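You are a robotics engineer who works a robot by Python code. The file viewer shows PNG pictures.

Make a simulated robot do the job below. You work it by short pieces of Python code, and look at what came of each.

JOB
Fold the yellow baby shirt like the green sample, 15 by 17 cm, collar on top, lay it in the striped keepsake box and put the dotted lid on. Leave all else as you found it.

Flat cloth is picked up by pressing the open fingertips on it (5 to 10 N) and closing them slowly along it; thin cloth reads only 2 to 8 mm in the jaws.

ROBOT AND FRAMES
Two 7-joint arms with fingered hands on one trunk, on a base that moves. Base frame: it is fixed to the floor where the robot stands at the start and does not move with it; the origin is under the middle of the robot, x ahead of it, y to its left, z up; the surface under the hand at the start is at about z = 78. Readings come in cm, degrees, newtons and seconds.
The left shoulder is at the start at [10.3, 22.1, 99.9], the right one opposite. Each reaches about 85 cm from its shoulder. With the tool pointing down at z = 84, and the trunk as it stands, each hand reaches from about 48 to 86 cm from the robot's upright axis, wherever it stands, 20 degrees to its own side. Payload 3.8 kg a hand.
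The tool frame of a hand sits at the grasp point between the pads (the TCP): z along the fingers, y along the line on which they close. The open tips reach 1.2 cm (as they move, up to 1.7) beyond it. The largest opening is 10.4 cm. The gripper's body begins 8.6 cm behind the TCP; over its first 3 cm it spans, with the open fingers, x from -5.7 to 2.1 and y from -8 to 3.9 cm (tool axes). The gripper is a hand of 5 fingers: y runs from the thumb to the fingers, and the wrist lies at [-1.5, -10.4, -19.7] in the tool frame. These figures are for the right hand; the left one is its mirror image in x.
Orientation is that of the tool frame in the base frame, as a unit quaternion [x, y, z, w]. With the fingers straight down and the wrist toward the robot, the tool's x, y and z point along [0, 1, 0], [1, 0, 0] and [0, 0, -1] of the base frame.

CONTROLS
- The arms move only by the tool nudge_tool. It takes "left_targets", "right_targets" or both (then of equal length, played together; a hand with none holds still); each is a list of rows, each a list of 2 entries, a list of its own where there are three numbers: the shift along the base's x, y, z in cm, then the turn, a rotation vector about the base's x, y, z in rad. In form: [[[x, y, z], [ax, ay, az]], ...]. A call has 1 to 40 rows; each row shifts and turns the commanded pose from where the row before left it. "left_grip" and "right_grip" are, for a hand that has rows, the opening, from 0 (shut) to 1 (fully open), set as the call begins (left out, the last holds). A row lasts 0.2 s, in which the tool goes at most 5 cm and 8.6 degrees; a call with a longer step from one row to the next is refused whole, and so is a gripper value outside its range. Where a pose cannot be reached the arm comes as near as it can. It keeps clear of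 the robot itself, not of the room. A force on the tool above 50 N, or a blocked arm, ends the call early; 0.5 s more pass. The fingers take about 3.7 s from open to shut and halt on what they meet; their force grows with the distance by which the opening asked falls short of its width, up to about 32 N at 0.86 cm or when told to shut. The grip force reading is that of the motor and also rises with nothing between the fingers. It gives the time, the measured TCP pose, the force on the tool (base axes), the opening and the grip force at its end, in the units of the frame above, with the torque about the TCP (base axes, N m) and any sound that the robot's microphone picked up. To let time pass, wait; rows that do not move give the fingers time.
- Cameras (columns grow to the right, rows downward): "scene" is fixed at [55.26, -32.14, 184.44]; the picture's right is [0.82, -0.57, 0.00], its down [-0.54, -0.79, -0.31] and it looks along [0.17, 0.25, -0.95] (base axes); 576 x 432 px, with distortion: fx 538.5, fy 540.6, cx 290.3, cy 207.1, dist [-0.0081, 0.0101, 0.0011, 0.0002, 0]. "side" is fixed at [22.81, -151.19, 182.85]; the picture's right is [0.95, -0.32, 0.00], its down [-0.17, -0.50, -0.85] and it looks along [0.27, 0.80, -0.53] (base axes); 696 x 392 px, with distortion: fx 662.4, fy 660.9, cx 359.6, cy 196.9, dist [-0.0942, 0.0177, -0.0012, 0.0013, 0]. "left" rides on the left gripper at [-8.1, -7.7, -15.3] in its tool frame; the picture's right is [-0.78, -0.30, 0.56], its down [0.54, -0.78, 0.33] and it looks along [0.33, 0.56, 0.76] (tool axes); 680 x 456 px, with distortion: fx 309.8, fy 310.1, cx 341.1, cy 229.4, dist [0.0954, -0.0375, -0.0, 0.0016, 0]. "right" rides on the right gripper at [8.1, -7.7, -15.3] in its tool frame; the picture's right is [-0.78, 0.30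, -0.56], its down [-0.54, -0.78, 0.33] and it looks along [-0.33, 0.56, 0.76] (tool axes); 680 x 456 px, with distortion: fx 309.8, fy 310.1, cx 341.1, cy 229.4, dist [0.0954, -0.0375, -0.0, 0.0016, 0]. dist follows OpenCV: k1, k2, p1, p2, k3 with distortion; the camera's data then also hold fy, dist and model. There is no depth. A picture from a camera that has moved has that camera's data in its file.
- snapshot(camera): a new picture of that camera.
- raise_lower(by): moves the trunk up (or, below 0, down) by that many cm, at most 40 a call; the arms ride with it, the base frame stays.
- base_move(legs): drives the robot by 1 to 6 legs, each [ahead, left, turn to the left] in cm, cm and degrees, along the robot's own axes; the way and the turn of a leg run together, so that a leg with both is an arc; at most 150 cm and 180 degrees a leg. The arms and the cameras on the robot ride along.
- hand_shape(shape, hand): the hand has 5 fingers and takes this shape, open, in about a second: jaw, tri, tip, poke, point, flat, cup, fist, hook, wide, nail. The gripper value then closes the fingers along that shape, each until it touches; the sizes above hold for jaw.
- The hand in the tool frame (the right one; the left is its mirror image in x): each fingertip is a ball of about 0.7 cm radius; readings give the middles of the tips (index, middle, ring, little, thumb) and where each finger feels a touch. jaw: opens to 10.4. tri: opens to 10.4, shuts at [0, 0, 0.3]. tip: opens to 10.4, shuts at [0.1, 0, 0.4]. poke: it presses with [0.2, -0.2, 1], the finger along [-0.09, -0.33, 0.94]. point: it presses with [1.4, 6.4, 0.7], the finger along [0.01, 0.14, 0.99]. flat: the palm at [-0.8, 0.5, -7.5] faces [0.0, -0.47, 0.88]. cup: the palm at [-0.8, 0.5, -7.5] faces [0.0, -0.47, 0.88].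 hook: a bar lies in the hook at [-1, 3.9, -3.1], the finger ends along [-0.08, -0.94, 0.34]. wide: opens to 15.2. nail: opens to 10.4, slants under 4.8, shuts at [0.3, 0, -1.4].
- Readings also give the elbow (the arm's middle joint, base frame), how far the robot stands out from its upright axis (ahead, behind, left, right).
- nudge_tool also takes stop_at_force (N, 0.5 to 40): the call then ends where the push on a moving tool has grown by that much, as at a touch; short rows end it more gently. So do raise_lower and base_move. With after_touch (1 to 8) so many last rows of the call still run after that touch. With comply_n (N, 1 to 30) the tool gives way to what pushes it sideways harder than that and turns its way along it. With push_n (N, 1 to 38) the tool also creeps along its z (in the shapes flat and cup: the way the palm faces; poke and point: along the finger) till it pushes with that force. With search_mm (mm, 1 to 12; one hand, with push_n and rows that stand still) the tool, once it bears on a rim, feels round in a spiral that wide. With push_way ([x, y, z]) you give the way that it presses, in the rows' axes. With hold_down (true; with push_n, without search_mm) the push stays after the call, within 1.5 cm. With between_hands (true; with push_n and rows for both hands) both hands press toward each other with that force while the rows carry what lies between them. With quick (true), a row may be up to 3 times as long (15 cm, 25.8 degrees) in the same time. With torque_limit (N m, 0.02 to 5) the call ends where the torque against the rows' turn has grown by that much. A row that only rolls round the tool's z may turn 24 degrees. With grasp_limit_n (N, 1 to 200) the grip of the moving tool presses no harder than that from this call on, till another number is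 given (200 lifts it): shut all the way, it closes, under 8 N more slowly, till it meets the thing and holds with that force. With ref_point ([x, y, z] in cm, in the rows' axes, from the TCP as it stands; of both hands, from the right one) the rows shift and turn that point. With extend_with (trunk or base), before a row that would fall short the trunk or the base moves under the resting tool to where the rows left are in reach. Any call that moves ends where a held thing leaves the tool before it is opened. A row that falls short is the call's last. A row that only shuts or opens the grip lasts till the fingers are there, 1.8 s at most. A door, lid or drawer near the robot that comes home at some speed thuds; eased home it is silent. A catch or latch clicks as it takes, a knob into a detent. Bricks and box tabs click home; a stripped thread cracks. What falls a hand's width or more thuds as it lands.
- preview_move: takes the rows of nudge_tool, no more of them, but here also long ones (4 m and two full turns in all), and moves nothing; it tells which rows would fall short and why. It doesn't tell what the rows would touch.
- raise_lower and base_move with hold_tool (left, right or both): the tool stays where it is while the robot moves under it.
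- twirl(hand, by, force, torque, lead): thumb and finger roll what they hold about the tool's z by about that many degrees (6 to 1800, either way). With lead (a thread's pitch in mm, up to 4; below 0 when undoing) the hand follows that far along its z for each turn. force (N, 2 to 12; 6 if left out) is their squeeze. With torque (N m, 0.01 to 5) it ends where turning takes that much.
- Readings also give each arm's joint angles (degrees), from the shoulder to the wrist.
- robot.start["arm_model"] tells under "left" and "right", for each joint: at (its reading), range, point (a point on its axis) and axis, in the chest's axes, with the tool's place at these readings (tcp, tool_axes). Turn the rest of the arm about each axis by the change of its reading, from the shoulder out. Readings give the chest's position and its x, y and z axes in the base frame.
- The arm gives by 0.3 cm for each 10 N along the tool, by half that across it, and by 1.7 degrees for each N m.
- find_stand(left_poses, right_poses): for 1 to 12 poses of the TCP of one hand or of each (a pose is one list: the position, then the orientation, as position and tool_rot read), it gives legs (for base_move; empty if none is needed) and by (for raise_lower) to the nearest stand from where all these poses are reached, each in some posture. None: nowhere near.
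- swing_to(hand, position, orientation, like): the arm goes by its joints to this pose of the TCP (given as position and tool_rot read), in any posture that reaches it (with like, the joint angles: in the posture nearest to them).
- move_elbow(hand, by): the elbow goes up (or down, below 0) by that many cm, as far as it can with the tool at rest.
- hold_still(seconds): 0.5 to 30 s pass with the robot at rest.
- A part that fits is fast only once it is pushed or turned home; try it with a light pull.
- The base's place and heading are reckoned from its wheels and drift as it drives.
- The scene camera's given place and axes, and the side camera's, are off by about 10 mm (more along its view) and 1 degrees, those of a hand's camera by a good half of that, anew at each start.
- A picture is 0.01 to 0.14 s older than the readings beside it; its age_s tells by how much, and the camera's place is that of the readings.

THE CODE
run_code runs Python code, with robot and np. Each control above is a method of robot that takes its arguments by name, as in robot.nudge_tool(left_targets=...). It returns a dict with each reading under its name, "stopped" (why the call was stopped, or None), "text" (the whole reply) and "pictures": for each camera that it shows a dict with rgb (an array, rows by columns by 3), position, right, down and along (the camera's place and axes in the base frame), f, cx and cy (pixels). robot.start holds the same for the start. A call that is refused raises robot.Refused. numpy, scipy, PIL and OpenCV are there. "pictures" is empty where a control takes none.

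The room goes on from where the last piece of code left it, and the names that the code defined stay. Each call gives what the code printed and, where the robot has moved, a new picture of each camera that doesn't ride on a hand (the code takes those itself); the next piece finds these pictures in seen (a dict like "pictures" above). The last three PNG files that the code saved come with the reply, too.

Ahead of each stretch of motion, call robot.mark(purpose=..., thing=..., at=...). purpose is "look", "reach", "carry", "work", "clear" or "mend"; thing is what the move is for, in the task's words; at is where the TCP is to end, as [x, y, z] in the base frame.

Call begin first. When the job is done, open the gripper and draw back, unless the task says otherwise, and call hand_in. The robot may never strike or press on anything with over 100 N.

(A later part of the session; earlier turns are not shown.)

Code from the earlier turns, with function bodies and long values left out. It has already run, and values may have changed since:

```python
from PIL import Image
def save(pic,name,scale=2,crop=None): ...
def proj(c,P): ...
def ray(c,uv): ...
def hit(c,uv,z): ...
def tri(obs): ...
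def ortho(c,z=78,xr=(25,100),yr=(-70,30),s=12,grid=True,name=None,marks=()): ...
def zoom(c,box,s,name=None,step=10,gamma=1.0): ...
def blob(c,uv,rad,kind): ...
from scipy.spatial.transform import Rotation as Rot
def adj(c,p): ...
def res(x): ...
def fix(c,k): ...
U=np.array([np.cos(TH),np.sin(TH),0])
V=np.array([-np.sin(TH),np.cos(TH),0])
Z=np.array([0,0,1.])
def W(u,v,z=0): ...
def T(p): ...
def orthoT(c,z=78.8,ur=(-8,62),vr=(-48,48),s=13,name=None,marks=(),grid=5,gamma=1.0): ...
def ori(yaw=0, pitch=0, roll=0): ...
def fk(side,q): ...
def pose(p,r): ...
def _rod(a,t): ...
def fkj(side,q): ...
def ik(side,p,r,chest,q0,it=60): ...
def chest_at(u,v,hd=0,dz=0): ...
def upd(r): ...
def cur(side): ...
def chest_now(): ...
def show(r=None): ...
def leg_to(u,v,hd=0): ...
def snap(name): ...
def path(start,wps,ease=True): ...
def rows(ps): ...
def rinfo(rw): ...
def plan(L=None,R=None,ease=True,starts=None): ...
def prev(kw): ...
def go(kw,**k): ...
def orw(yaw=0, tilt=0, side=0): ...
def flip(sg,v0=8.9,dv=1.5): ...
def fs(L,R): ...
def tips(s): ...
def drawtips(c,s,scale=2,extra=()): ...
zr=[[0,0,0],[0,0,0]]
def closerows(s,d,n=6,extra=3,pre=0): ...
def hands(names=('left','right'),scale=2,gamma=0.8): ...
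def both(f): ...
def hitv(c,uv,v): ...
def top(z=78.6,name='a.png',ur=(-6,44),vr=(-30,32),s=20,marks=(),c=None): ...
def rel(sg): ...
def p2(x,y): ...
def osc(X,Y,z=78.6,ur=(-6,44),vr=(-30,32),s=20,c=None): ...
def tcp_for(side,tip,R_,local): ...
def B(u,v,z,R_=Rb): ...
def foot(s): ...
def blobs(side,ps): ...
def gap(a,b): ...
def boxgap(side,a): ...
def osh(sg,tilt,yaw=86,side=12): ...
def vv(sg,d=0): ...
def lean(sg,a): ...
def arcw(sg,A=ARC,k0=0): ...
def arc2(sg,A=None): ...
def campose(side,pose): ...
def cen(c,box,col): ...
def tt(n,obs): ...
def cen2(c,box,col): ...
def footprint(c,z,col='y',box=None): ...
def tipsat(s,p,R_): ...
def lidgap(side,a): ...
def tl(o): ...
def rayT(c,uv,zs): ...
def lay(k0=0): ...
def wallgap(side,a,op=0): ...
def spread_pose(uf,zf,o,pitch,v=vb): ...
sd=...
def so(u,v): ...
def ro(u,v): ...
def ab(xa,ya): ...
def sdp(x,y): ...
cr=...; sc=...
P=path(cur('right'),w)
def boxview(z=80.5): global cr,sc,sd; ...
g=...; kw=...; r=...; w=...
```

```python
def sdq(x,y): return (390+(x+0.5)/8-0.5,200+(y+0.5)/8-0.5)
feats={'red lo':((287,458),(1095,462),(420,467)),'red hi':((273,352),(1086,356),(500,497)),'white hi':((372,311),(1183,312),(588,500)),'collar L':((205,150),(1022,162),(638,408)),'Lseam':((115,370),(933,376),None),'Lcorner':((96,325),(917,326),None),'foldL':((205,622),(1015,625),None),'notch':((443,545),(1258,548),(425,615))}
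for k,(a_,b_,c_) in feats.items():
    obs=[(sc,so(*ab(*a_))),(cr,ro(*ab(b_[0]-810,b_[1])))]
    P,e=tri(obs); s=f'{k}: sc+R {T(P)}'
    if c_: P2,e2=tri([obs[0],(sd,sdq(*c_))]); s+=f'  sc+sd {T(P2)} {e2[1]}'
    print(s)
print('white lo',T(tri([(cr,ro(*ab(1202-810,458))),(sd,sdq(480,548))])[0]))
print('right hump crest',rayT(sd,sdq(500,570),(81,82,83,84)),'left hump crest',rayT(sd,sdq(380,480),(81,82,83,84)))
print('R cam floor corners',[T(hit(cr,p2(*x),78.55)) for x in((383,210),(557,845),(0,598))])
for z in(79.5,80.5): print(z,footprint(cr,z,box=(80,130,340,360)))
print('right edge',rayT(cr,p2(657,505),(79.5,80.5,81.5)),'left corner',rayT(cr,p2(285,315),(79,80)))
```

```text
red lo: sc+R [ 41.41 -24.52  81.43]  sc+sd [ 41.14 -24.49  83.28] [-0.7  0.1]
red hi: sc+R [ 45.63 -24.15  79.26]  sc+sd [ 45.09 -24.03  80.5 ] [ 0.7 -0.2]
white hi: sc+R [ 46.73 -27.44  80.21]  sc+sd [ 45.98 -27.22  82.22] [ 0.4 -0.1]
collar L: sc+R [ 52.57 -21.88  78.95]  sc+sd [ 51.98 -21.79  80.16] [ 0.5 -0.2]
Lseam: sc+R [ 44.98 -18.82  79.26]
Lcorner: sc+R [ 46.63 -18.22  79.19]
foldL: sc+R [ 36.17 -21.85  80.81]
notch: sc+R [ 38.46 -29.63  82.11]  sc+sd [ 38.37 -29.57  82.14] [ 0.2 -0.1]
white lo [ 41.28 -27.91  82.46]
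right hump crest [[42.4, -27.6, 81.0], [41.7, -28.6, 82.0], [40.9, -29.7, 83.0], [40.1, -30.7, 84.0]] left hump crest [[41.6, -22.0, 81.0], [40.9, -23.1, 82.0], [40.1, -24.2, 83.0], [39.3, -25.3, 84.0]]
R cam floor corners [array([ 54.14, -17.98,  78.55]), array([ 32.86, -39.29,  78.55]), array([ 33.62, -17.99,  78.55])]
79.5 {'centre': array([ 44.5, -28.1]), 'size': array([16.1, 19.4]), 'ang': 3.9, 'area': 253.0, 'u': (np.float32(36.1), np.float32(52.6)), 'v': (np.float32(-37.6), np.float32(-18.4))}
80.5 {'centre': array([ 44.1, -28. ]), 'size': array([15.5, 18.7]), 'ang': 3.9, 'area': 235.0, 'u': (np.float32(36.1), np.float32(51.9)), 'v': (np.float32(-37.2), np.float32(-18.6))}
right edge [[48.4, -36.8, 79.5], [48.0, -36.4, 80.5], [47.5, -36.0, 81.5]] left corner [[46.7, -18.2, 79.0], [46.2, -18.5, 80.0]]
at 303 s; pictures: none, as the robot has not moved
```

```python
Rt_=orw(0,0,12)
w=[(8,W(44.2,-24.5,88.5),orw(0,0,9)),(14,W(44.6,-23.0,81.6),Rt_),(16,W(44.6,-23.0,80.4),Rt_)]
kw=plan(R=w); r=prev(kw); g=[wallgap('right',x,max(3,7.1-0.5*i)) for i,x in enumerate(path(cur('right'),w))]; print(np.min(g,0))
pe=W(44.6,-19.9,80.2); print('end gap',wallgap('right',(pe,Rt_),3), [T(pe+Rt_.apply(x)) for x in([0.6,2.2,0.4],[0,-2.2,0.3],[2.4,-5,-7],[2.1,-8,-11.6],[1.9,3.8,-4.5])])
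if 'every row is in reach' in r['text'] and np.min(g)>1:
    robot.mark(purpose='work',thing='tuck in the left edge of the yellow baby shirt',at=[float(x) for x in pe])
    go(kw,right_grip=0.29)
    r=go(dict(right_targets=[zr]*3),push_n=6,push_way=[0,0,-1]); print(foot('right'),r.get('right_touch'))
    cr=snap('right'); zoom(cr,(0,0,680,456),2,'a.png',step=0,gamma=0.6)
    sc=snap('scene'); orthoT(sc,z=80,ur=(30,57),vr=(-42,-15),s=30,grid=2,gamma=0.7,name='b.png',marks=foot('right'))
```

```text
{'right_targets': (16, np.float64(1.83), np.float64(1.8))}
every row is in reach
right fingertips at the last pose, as now bent (base frame): [[91.2, -30.6, 80.2], [91.6, -32.2, 79.8], [91.8, -33.9, 79.7], [91.9, -35.6, 80.7], [82.6, -32.5, 80.1]]
[3.8 4.1 3.9 2.6]
end gap [3.8, 4.1, 0.8, 11.0] [array([ 46.8 , -19.23,  79.93]), array([ 42.4 , -19.84,  79.91]), array([ 39.6 , -19.01,  87.55]), array([ 36.6 , -20.26,  91.98]), array([ 48.4 , -18.98,  85.  ])]
stopped: None t 306.5 
left T [37.75 28.91 97.08] F [-0.4, 0.0, 0.1] w 4.56 gf 0.1 q [ 123.   44. -103.   62.  108.  -61.  -10.] elb [ -2.84  41.25 112.61]
right T [ 44.65 -23.05  80.5 ] F [0.1, 0.2, 1.7] w 2.88 gf 0.0 q [101.  30. -97.  44.  97. -43.  16.] elb [  1.78 -33.36 103.92]
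stopped: None t 307.5 
left T [37.73 28.91 97.1 ] F [-0.3, 0.0, 0.1] w 4.56 gf 0.1 q [ 123.   44. -103.   62.  108.  -61.  -10.] elb [ -2.84  41.25 112.61]
right T [ 44.61 -23.    80.24] F [-0.1, -0.2, 3.3] w 3.0 gf 0.0 q [101.  30. -97.  43.  97. -42.  16.] elb [  1.81 -33.25 103.81]
[array([ 46.82, -22.36,  80.05]), array([ 46.83, -24.05,  79.63]), array([ 46.92, -25.74,  79.61]), array([ 42.3 , -22.95,  79.89])] None
at 308 s; pictures: scene, side, a.png, b.png
```

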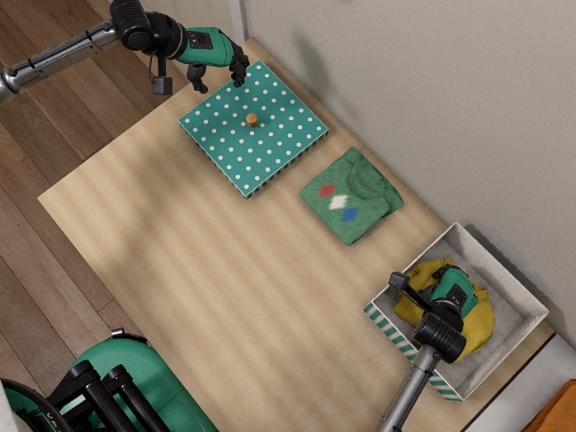

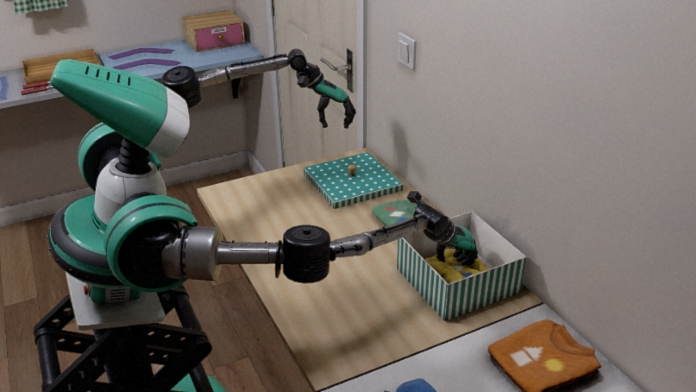

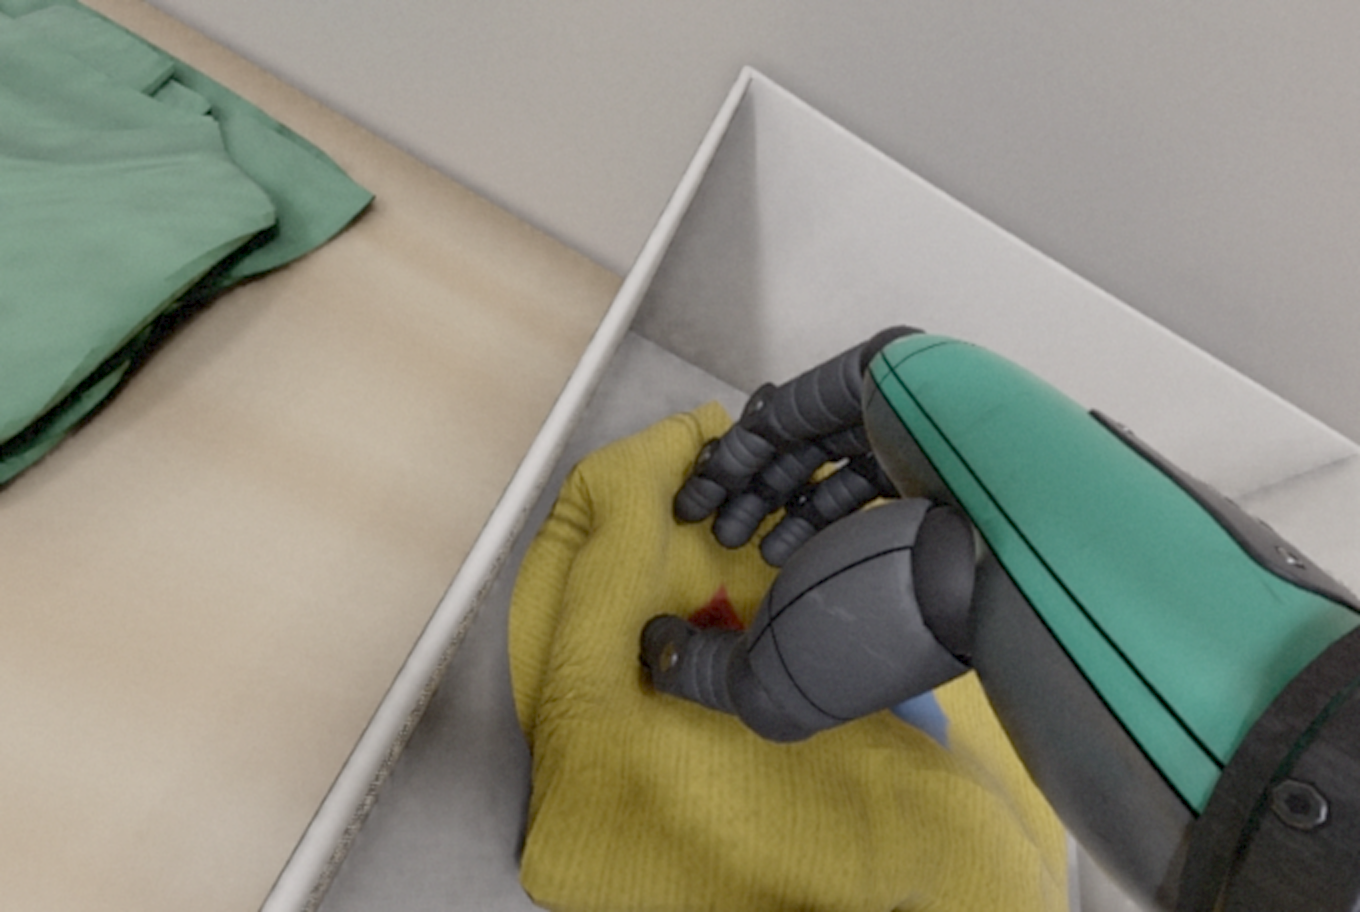

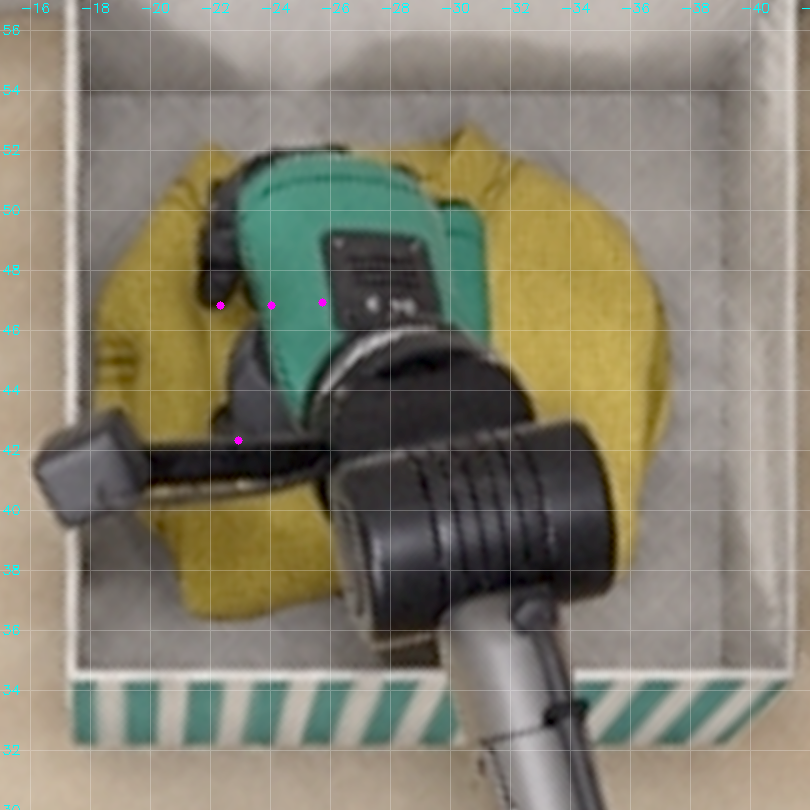

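```python
kw=plan(R=[(8,cur('right')[0]+V*2.8,cur('right')[1])]); kw['right_targets']+=[zr]*2; r=prev(kw)
if 'every row is in reach' in r['text']:
    r=go(kw,push_n=6,push_way=[0,0,-1]); print(foot('right'),r.get('right_touch'))
    cr=snap('right'); sc=snap('scene'); orthoT(sc,z=80,ur=(30,57),vr=(-42,-15),s=30,grid=2,gamma=0.7,name='d.png',marks=foot('right'))
    p0=T(cur('right')[0])
    w=[(5,W(44.4,p0[1]-1.2,85),Rt_),(9,W(43.5,-25,90),orw(0,0,7)),(16,W(41,-34.5,93),orw(0,-3,0))]
    kw=plan(R=w); r=prev(kw); g=[wallgap('right',x,3) for x in path(cur('right'),w)]; print(np.min(g,0))
    if 'every row is in reach' in r['text'] and np.min(g)>0.7:
        robot.mark(purpose='clear',thing='yellow baby shirt in the box',at=[float(x) for x in w[-1][1]])
        go(kw); boxview()
        Image.fromarray(np.hstack([np.array(Image.open('d.png')),np.array(Image.open('b.png'))])).save('b.png')
```

```text
{'right_targets': (10, np.float64(0.51), np.float64(0.0))}
every row is in reach
right fingertips at the last pose, as now bent (base frame): [[88.7, -28.2, 79.8], [88.9, -29.8, 79.4], [89.3, -31.5, 79.5], [89.8, -33.2, 80.3], [84.3, -29.4, 79.8]]
stopped: None t 310.2 
left T [37.7 28.9 97.1] F [-0.3, 0.0, 0.2] w 4.56 gf 0.0 q [ 123.   44. -103.   62.  108.  -61.  -10.] elb [ -2.84  41.25 112.61]
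right T [ 44.56 -20.42  79.84] F [0.6, -2.3, 5.9] w 2.78 gf 0.0 q [101.  28. -98.  45.  94. -42.  21.] elb [  2.14 -32.5  103.79]
[array([ 46.77, -19.78,  79.65]), array([ 46.78, -21.47,  79.24]), array([ 46.9 , -22.96,  79.22]), array([ 42.26, -20.38,  79.48])] None
{'right_targets': (16, np.float64(1.96), np.float64(1.6))}
every row is in reach
right fingertips at the last pose, as now bent (base frame): [[87.2, -42.7, 92.2], [87.5, -44.3, 92.2], [87.8, -46.0, 92.5], [88.3, -47.5, 93.7], [82.9, -43.9, 92.5]]
[3.4 4.2 1.3 3.5]
stopped: None t 315.6 
left T [37.77 28.91 97.07] F [-0.4, -0.2, 0.1] w 4.56 gf 0.2 q [ 123.   44. -103.   62.  108.  -60.  -10.] elb [ -2.85  41.27 112.7 ]
right T [ 41.04 -34.27  92.72] F [0.1, 0.7, 0.2] w 2.88 gf 0.2 q [115.  40. -98.  49.  92. -62.  10.] elb [ -0.98 -37.7  109.89]
at 316 s; pictures: scene, side, d.png, a.png, c.png
```

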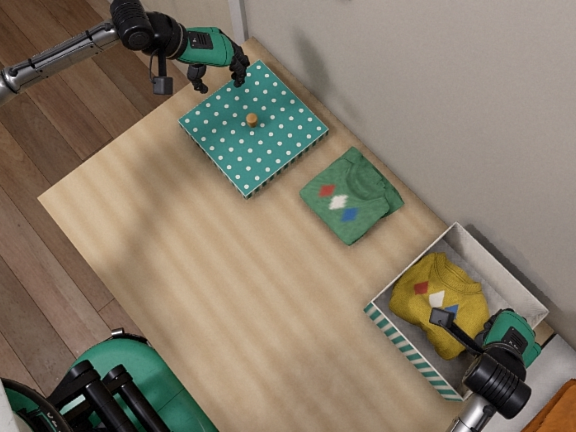

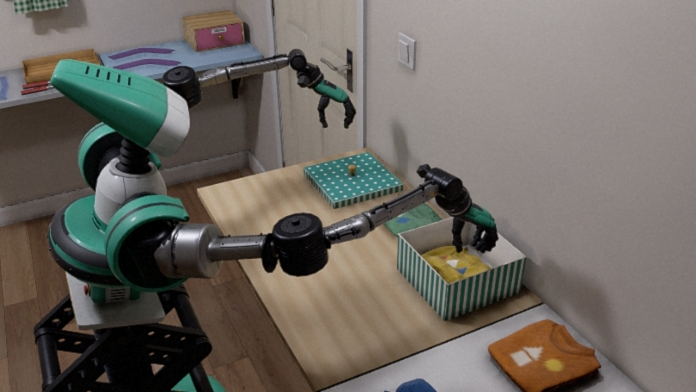

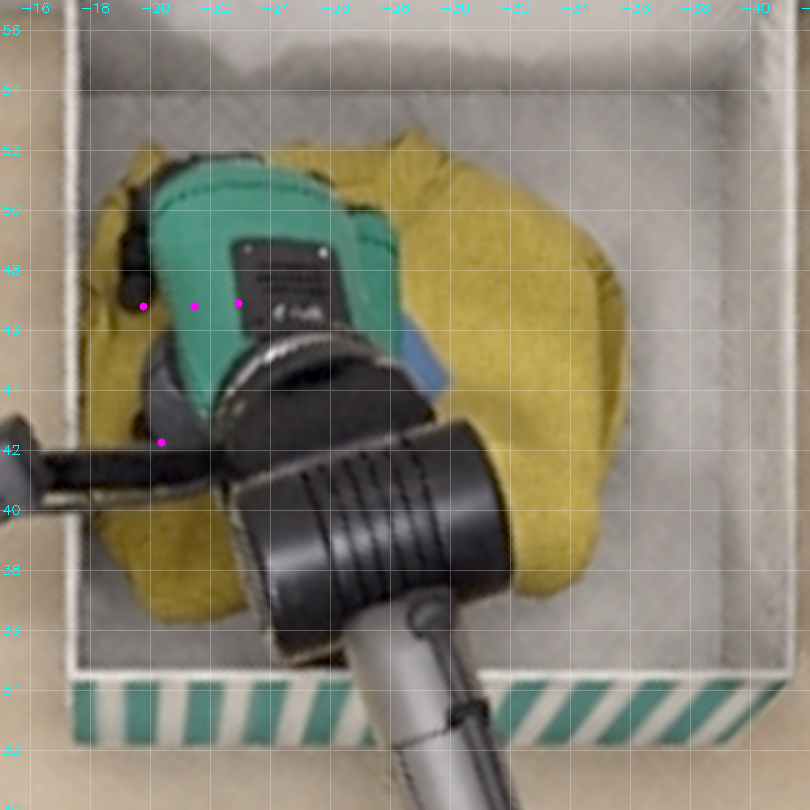

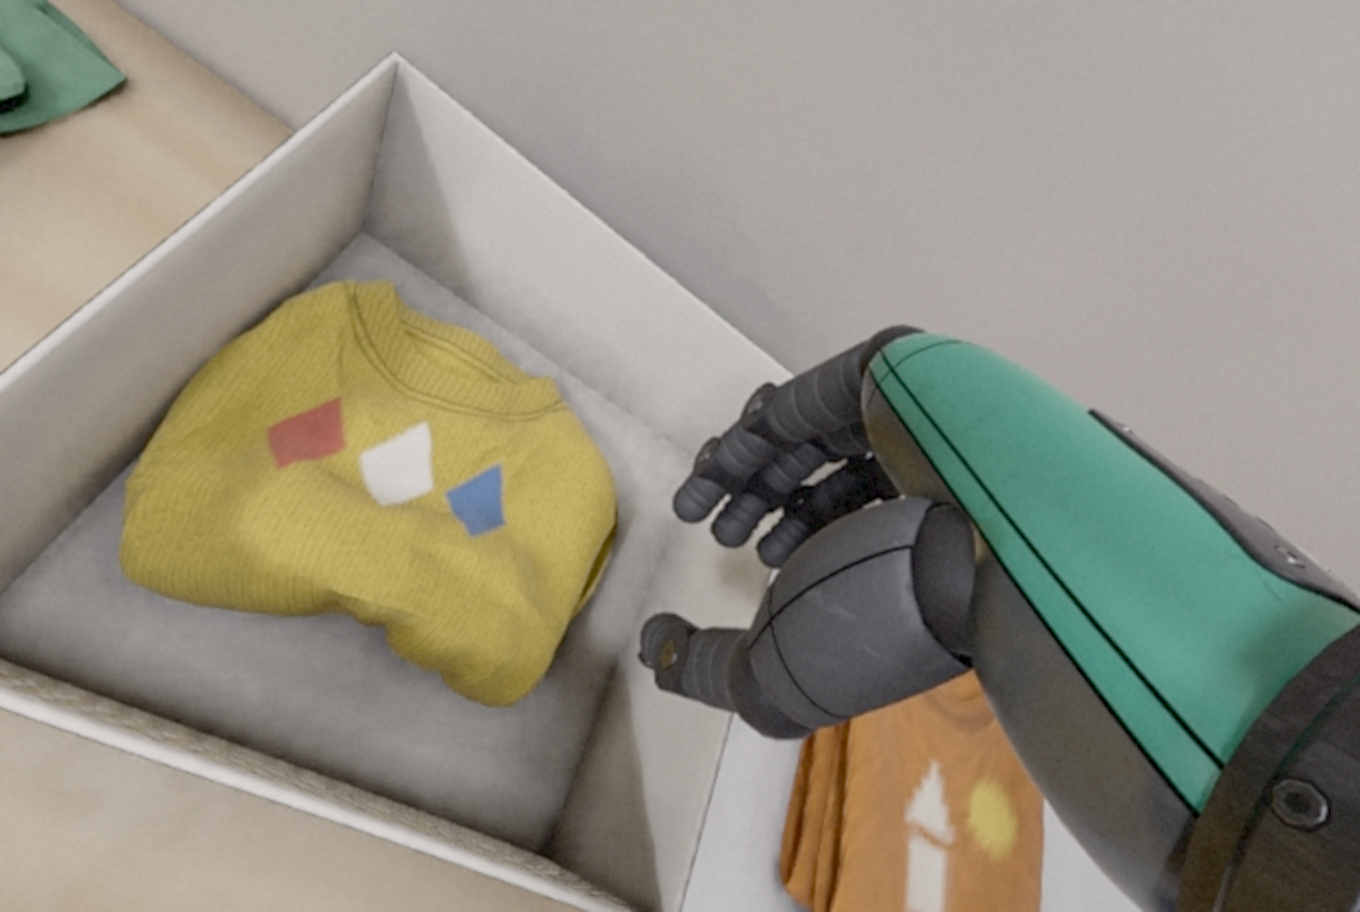

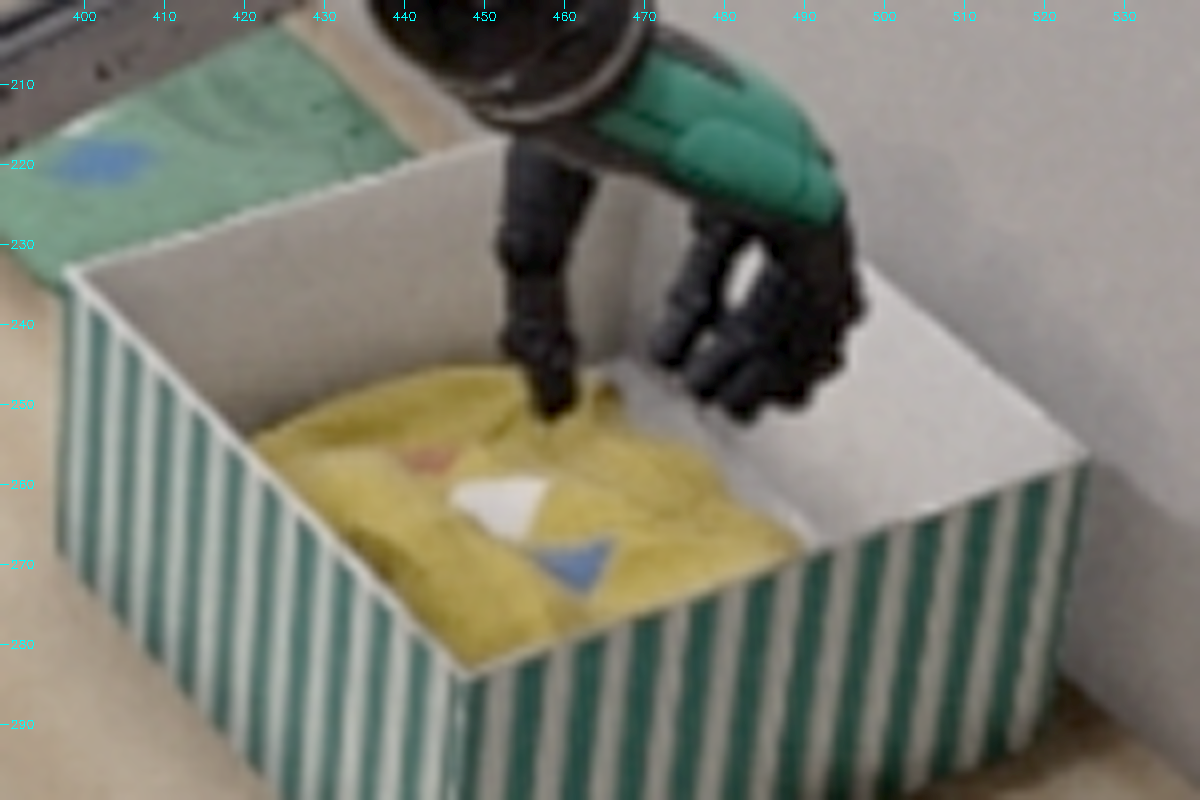

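View /tmp/b.png

```text
The path /tmp/b.png does not exist. Please provide a valid path.
```

```python
a=orthoT(sc,z=80.5,ur=(30,57),vr=(-42,-15),s=30,grid=2,gamma=0.7); b=orthoT(cr,z=80.5,ur=(30,57),vr=(-42,-15),s=30,grid=2,gamma=0.7)
Image.fromarray(np.hstack([a,b])).save('b.png')
for z in(80,81): print(z,footprint(cr,z,box=(60,130,340,360)))
```

```text
80 {'centre': array([ 44.2, -27. ]), 'size': array([15.8, 18.8]), 'ang': 4.1, 'area': 244.0, 'u': (np.float32(36.0), np.float32(52.2)), 'v': (np.float32(-36.3), np.float32(-17.7))}
81 {'centre': array([ 43.9, -26.9]), 'size': array([15.3, 18.1]), 'ang': 4.1, 'area': 227.0, 'u': (np.float32(36.0), np.float32(51.5)), 'v': (np.float32(-35.9), np.float32(-18.0))}
at 316 s; pictures: b.png
```

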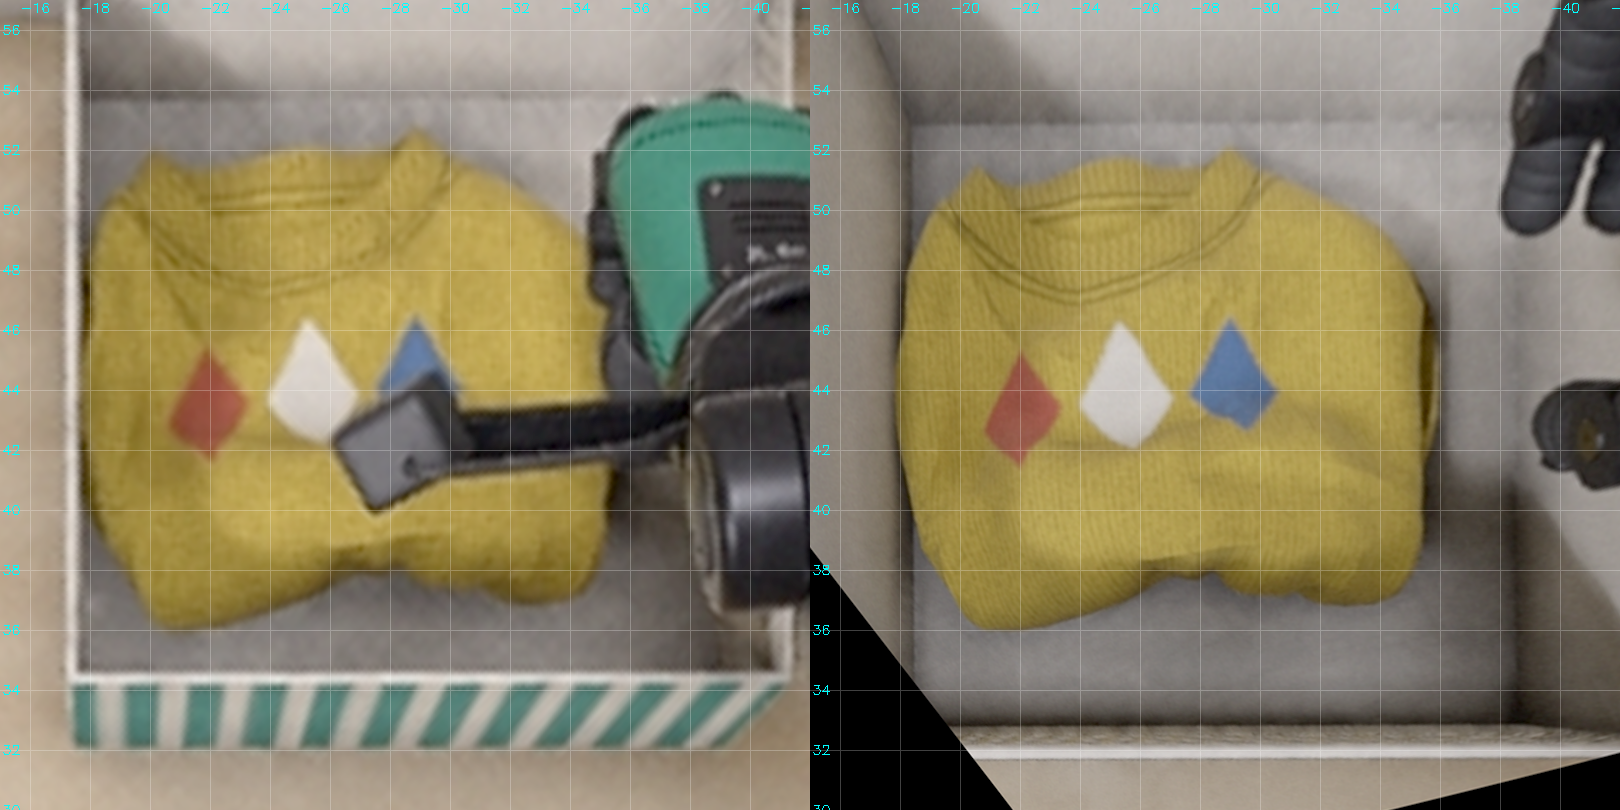

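```python
zoom(sd,(415,235,500,290),14,'a.png',step=5,gamma=0.8)
zoom(cr,(40,120,340,370),4,'b.png',step=20,gamma=0.9)
for p in((300,455),(380,465),(450,500),(500,540),(560,590)): print(p,rayT(sd,sdq(*p),(81,82,83,84,85)))
print(T(cr['position']))
```

```text
(300, 455) [[40.1, -19.8, 81.0], [39.3, -20.9, 82.0], [38.6, -22.0, 83.0], [37.8, -23.1, 84.0], [37.1, -24.2, 85.0]]
(380, 465) [[42.1, -21.4, 81.0], [41.3, -22.5, 82.0], [40.5, -23.5, 83.0], [39.7, -24.6, 84.0], [39.0, -25.7, 85.0]]
(450, 500) [[43.0, -23.9, 81.0], [42.2, -25.0, 82.0], [41.5, -26.0, 83.0], [40.7, -27.1, 84.0], [39.9, -28.2, 85.0]]
(500, 540) [[43.3, -26.4, 81.0], [42.5, -27.4, 82.0], [41.7, -28.4, 83.0], [40.9, -29.5, 84.0], [40.1, -30.5, 85.0]]
(560, 590) [[43.5, -29.3, 81.0], [42.7, -30.3, 82.0], [41.9, -31.3, 83.0], [41.1, -32.3, 84.0], [40.4, -33.3, 85.0]]
[ 34.02 -25.85 108.69]
at 316 s; pictures: a.png, b.png
```

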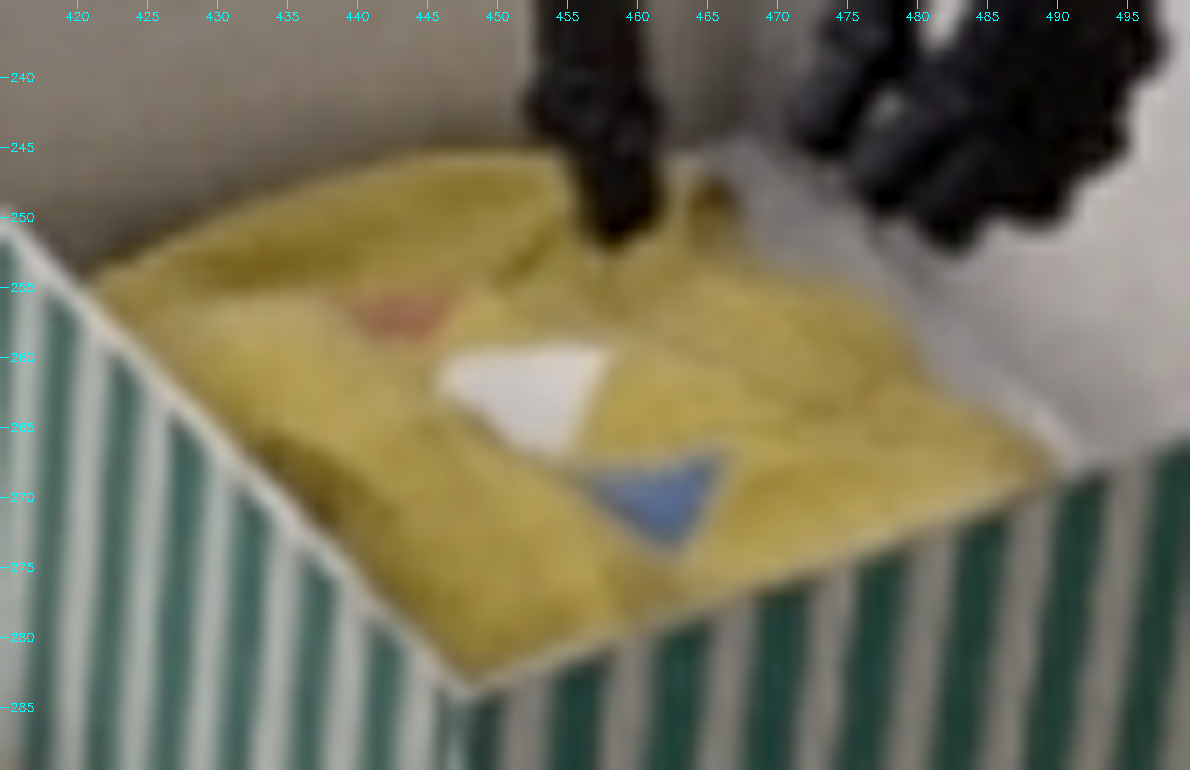

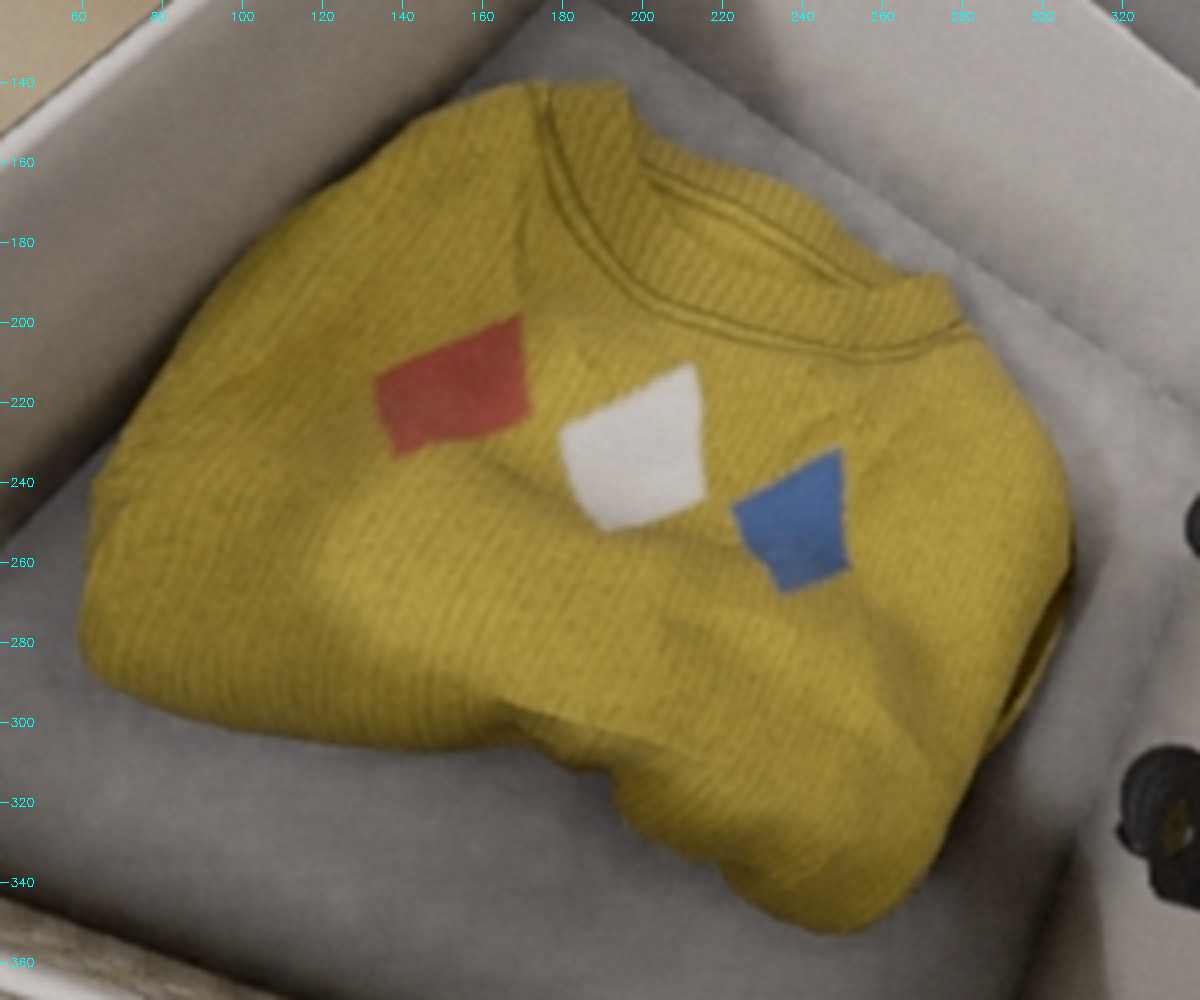

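```python
def tool_on_plane(c,uv,side,x0):
    p,R_=cur(side); o=R_.inv().apply(np.asarray(c['position'])-p); d=R_.inv().apply(ray(c,uv)); return (o+d*(x0-o[0])/d[0]).round(2)
for nm,px,x0 in(('PIP',(873,295),-1.1),('PIP ring',(862,325),-2.8),('DIP',(843,362),-2.8),('MCP',(835,195),-2.8),('tip',(742,422),-2.8),('thumb base',(500,245),0),('thumb base2',(508,160),0)): print(nm,tool_on_plane(sd,sdq(*px),'right',x0))
def oyaw(yaw,tilt,side): return Rot.from_rotvec(U*np.radians(side))*Rot.from_rotvec(-V*np.radians(tilt))*ori(yaw)
for yaw,tilt,side in((-82,16,-5),(-82,18,-5),(-75,14,-5)):
    R_=orw(yaw,tilt,side); o=4.6; p=W(45.3,-33.75,80.0)
    loc=np.array([[0.6,o/2+.7,.4],[-1.1,o/2+.75,.4],[-2.8,o/2+.75,0],[-4.3,o/2+.9,-1.2],[0,-o/2-.7,.3],[-1.1,5.6,-3.2],[-2.8,5.4,-3.2],[-4.3,5,-4],[-1.5,-10.4,-19.7]])
    print(yaw,tilt,side,[T(p+R_.apply(x)).round(1).tolist() for x in loc])
    w=[(10,W(43.5,-31.5,90),orw(yaw*0.75,tilt*0.9,side)),(16,p+Z*4+V*0.3,R_),(21,p,R_)]
    kw=plan(R=w); r=robot.preview_move(**kw); print(rinfo(kw['right_targets']),r['text'].split('\n')[0][:200],np.min([wallgap('right',x,4.6) for x in path(cur('right'),w)],0))
```

```text
PIP [-1.1   7.86 -1.93]
PIP ring [-2.8   6.05 -2.44]
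DIP [-2.8   5.61 -1.27]
MCP [-2.8   4.11 -7.36]
tip [-2.8   2.24 -0.11]
thumb base [ 0.   -5.15 -6.35]
thumb base2 [ 0.   -5.32 -9.19]
-82 16 -5 [[46.4, -36.6, 80.1], [44.8, -37.0, 79.7], [43.0, -37.2, 79.7], [41.3, -37.5, 80.4], [45.0, -30.8, 79.3], [44.1, -39.2, 83.5], [42.5, -39.2, 83.0], [40.8, -39.0, 83.3], [37.1, -22.1, 97.2]]
(21, np.float64(1.31), np.float64(8.6)) every row is in reach [2.8 6.8 4.7 0.1]
-82 18 -5 [[46.4, -36.6, 80.2], [44.8, -37.0, 79.7], [43.1, -37.2, 79.6], [41.3, -37.5, 80.3], [45.0, -30.8, 79.3], [44.0, -39.2, 83.4], [42.4, -39.3, 82.9], [40.7, -39.0, 83.2], [36.4, -22.1, 96.9]]
(21, np.float64(1.31), np.float64(8.7)) every row is in reach [2.5 6.9 4.5 0.1]
-75 14 -5 [[46.7, -36.5, 80.2], [45.1, -37.0, 79.8], [43.4, -37.4, 79.9], [41.8, -37.9, 80.7], [44.6, -30.9, 79.3], [44.9, -39.1, 83.7], [43.3, -39.4, 83.3], [41.6, -39.4, 83.7], [36.5, -22.6, 97.2]]
(21, np.float64(1.31), np.float64(7.9)) every row is in reach [ 2.3  6.6  4.9 -0.2]
at 316 s; pictures: scene, side
```

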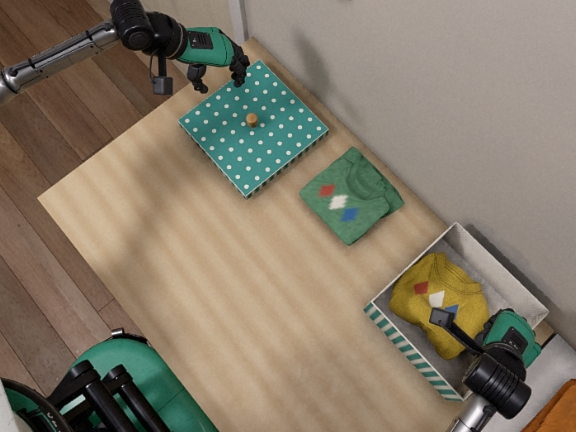

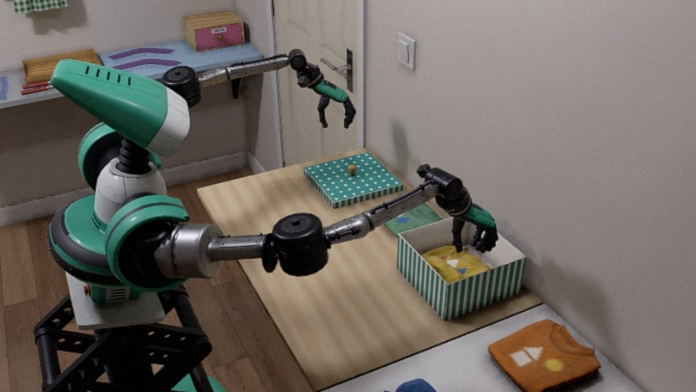

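```python
w=[(8,W(40.6,-29.0,87.2),orw(0,-9)),(11,W(40.1,-28.6,84.3),orw(0,-11)),(18,W(38.5,-27.9,80.8),orw(0,-13))]
kw=plan(R=w); r=prev(kw); g=[wallgap('right',x,1.7) for x in path(cur('right'),w)]; print(np.min(g,0))
def neargap(pose):
    P=np.array([T(pose[0]+pose[1].apply(x)) for x in([0,-3.2,-1],[0,-5.3,-6],[0,-5.5,-9.2],[-1.5,-7,-11],[-1.5,-9.5,-13.5],[-1.5,-13,-17])])
    return round(float(np.linalg.norm(np.maximum(0,np.c_[np.abs(P[:,0]-32.7)-0.2,P[:,2]-89.1]),axis=1).min()),1)
print([neargap(x) for x in path(cur('right'),w)])
if 'every row is in reach' in r['text'] and np.min(g)>-0.5:
    robot.mark(purpose='work',thing='pat the fold of the yellow baby shirt flat',at=[float(x) for x in w[-1][1]])
    go(kw,right_grip=0.16,stop_at_force=10)
    r=go(dict(right_targets=[zr]*4),push_n=8,push_way=[0,0,-1]); print(foot('right'),r.get('right_touch'))
    w=[(6,W(38.9,-28.0,86.2),orw(0,-12)),(14,W(39.5,-34.5,93),orw(0,-5))]
    kw=plan(R=w); r=prev(kw); g=[wallgap('right',x,2.1) for x in path(cur('right'),w)]; print(np.min(g,0))
    if 'every row is in reach' in r['text'] and np.min(g,0)[3]>1:
        robot.mark(purpose='clear',thing='yellow baby shirt in the box',at=[float(x) for x in w[-1][1]])
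        go(kw); boxview()
        for z in(80,81): print(z,footprint(cr,z,box=(60,100,380,360)))
```

```text
{'right_targets': (18, np.float64(1.28), np.float64(0.9))}
every row is in reach
right fingertips at the last pose, as now bent (base frame): [[83.7, -36.7, 79.9], [83.9, -38.4, 79.9], [84.3, -40.1, 80.3], [85.0, -41.5, 81.4], [79.5, -38.0, 81.0]]
[0.2 7.6 6.2 3.3]
[6.9, 6.8, 6.6, 6.2, 5.8, 5.4, 5.1, 4.8, 4.7, 4.6, 4.4, 3.8, 3.3, 2.8, 2.5, 2.2, 2.0, 1.8, 1.8]
stopped: None t 322.2 
left T [37.74 28.91 97.08] F [-0.3, 0.0, 0.3] w 4.56 gf 0.1 q [ 123.   44. -103.   62.  108.  -60.  -10.] elb [ -2.85  41.27 112.7 ]
right T [ 38.57 -27.86  80.86] F [0.6, 0.4, 2.4] w 1.68 gf 0.0 q [ 106.   35. -101.   52.   89.  -60.   19.] elb [  0.62 -35.69 106.1 ]
stopped: None t 323.7 
left T [37.7  28.94 97.06] F [-0.3, 0.0, 0.2] w 4.56 gf 0.1 q [ 123.   44. -103.   62.  108.  -60.  -10.] elb [ -2.85  41.27 112.7 ]
right T [ 38.56 -27.91  80.54] F [0.9, 0.4, 5.3] w 1.7 gf 0.1 q [ 106.   35. -101.   52.   89.  -59.   19.] elb [  0.53 -35.69 105.89]
[array([ 39.96, -27.31,  79.81]), array([ 39.94, -28.96,  79.9 ]), array([ 40.12, -30.74,  80.22]), array([ 36.89, -27.88,  80.6 ])] None
{'right_targets': (14, np.float64(1.62), np.float64(1.3))}
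every row is in reach
right fingertips at the last pose, as now bent (base frame): [[85.0, -43.2, 92.1], [85.2, -44.9, 92.2], [85.6, -46.5, 92.5], [86.2, -48.0, 93.7], [82.0, -44.2, 92.5]]
[0.2 9.  5.9 3.4]
stopped: None t 327.3 
left T [37.75 28.9  97.06] F [-0.4, 0.0, 0.1] w 4.56 gf 0.0 q [ 123.   44. -103.   62.  108.  -60.  -10.] elb [ -2.85  41.27 112.7 ]
right T [ 39.47 -34.44  92.67] F [-0.2, 0.6, -0.3] w 1.64 gf 0.1 q [115.  42. -96.  52.  90. -65.  11.] elb [ -1.61 -38.52 110.01]
80 {'centre': array([ 44.1, -26.9]), 'size': array([16. , 18.6]), 'ang': 2.5, 'area': 245.0, 'u': (np.float32(35.9), np.float32(52.1)), 'v': (np.float32(-36.1), np.float32(-17.7))}
81 {'centre': array([ 43.7, -26.9]), 'size': array([15.4, 18. ]), 'ang': 2.5, 'area': 228.0, 'u': (np.float32(35.8), np.float32(51.4)), 'v': (np.float32(-35.8), np.float32(-18.0))}
at 327 s; pictures: scene, side, a.png, c.png, b.png
```

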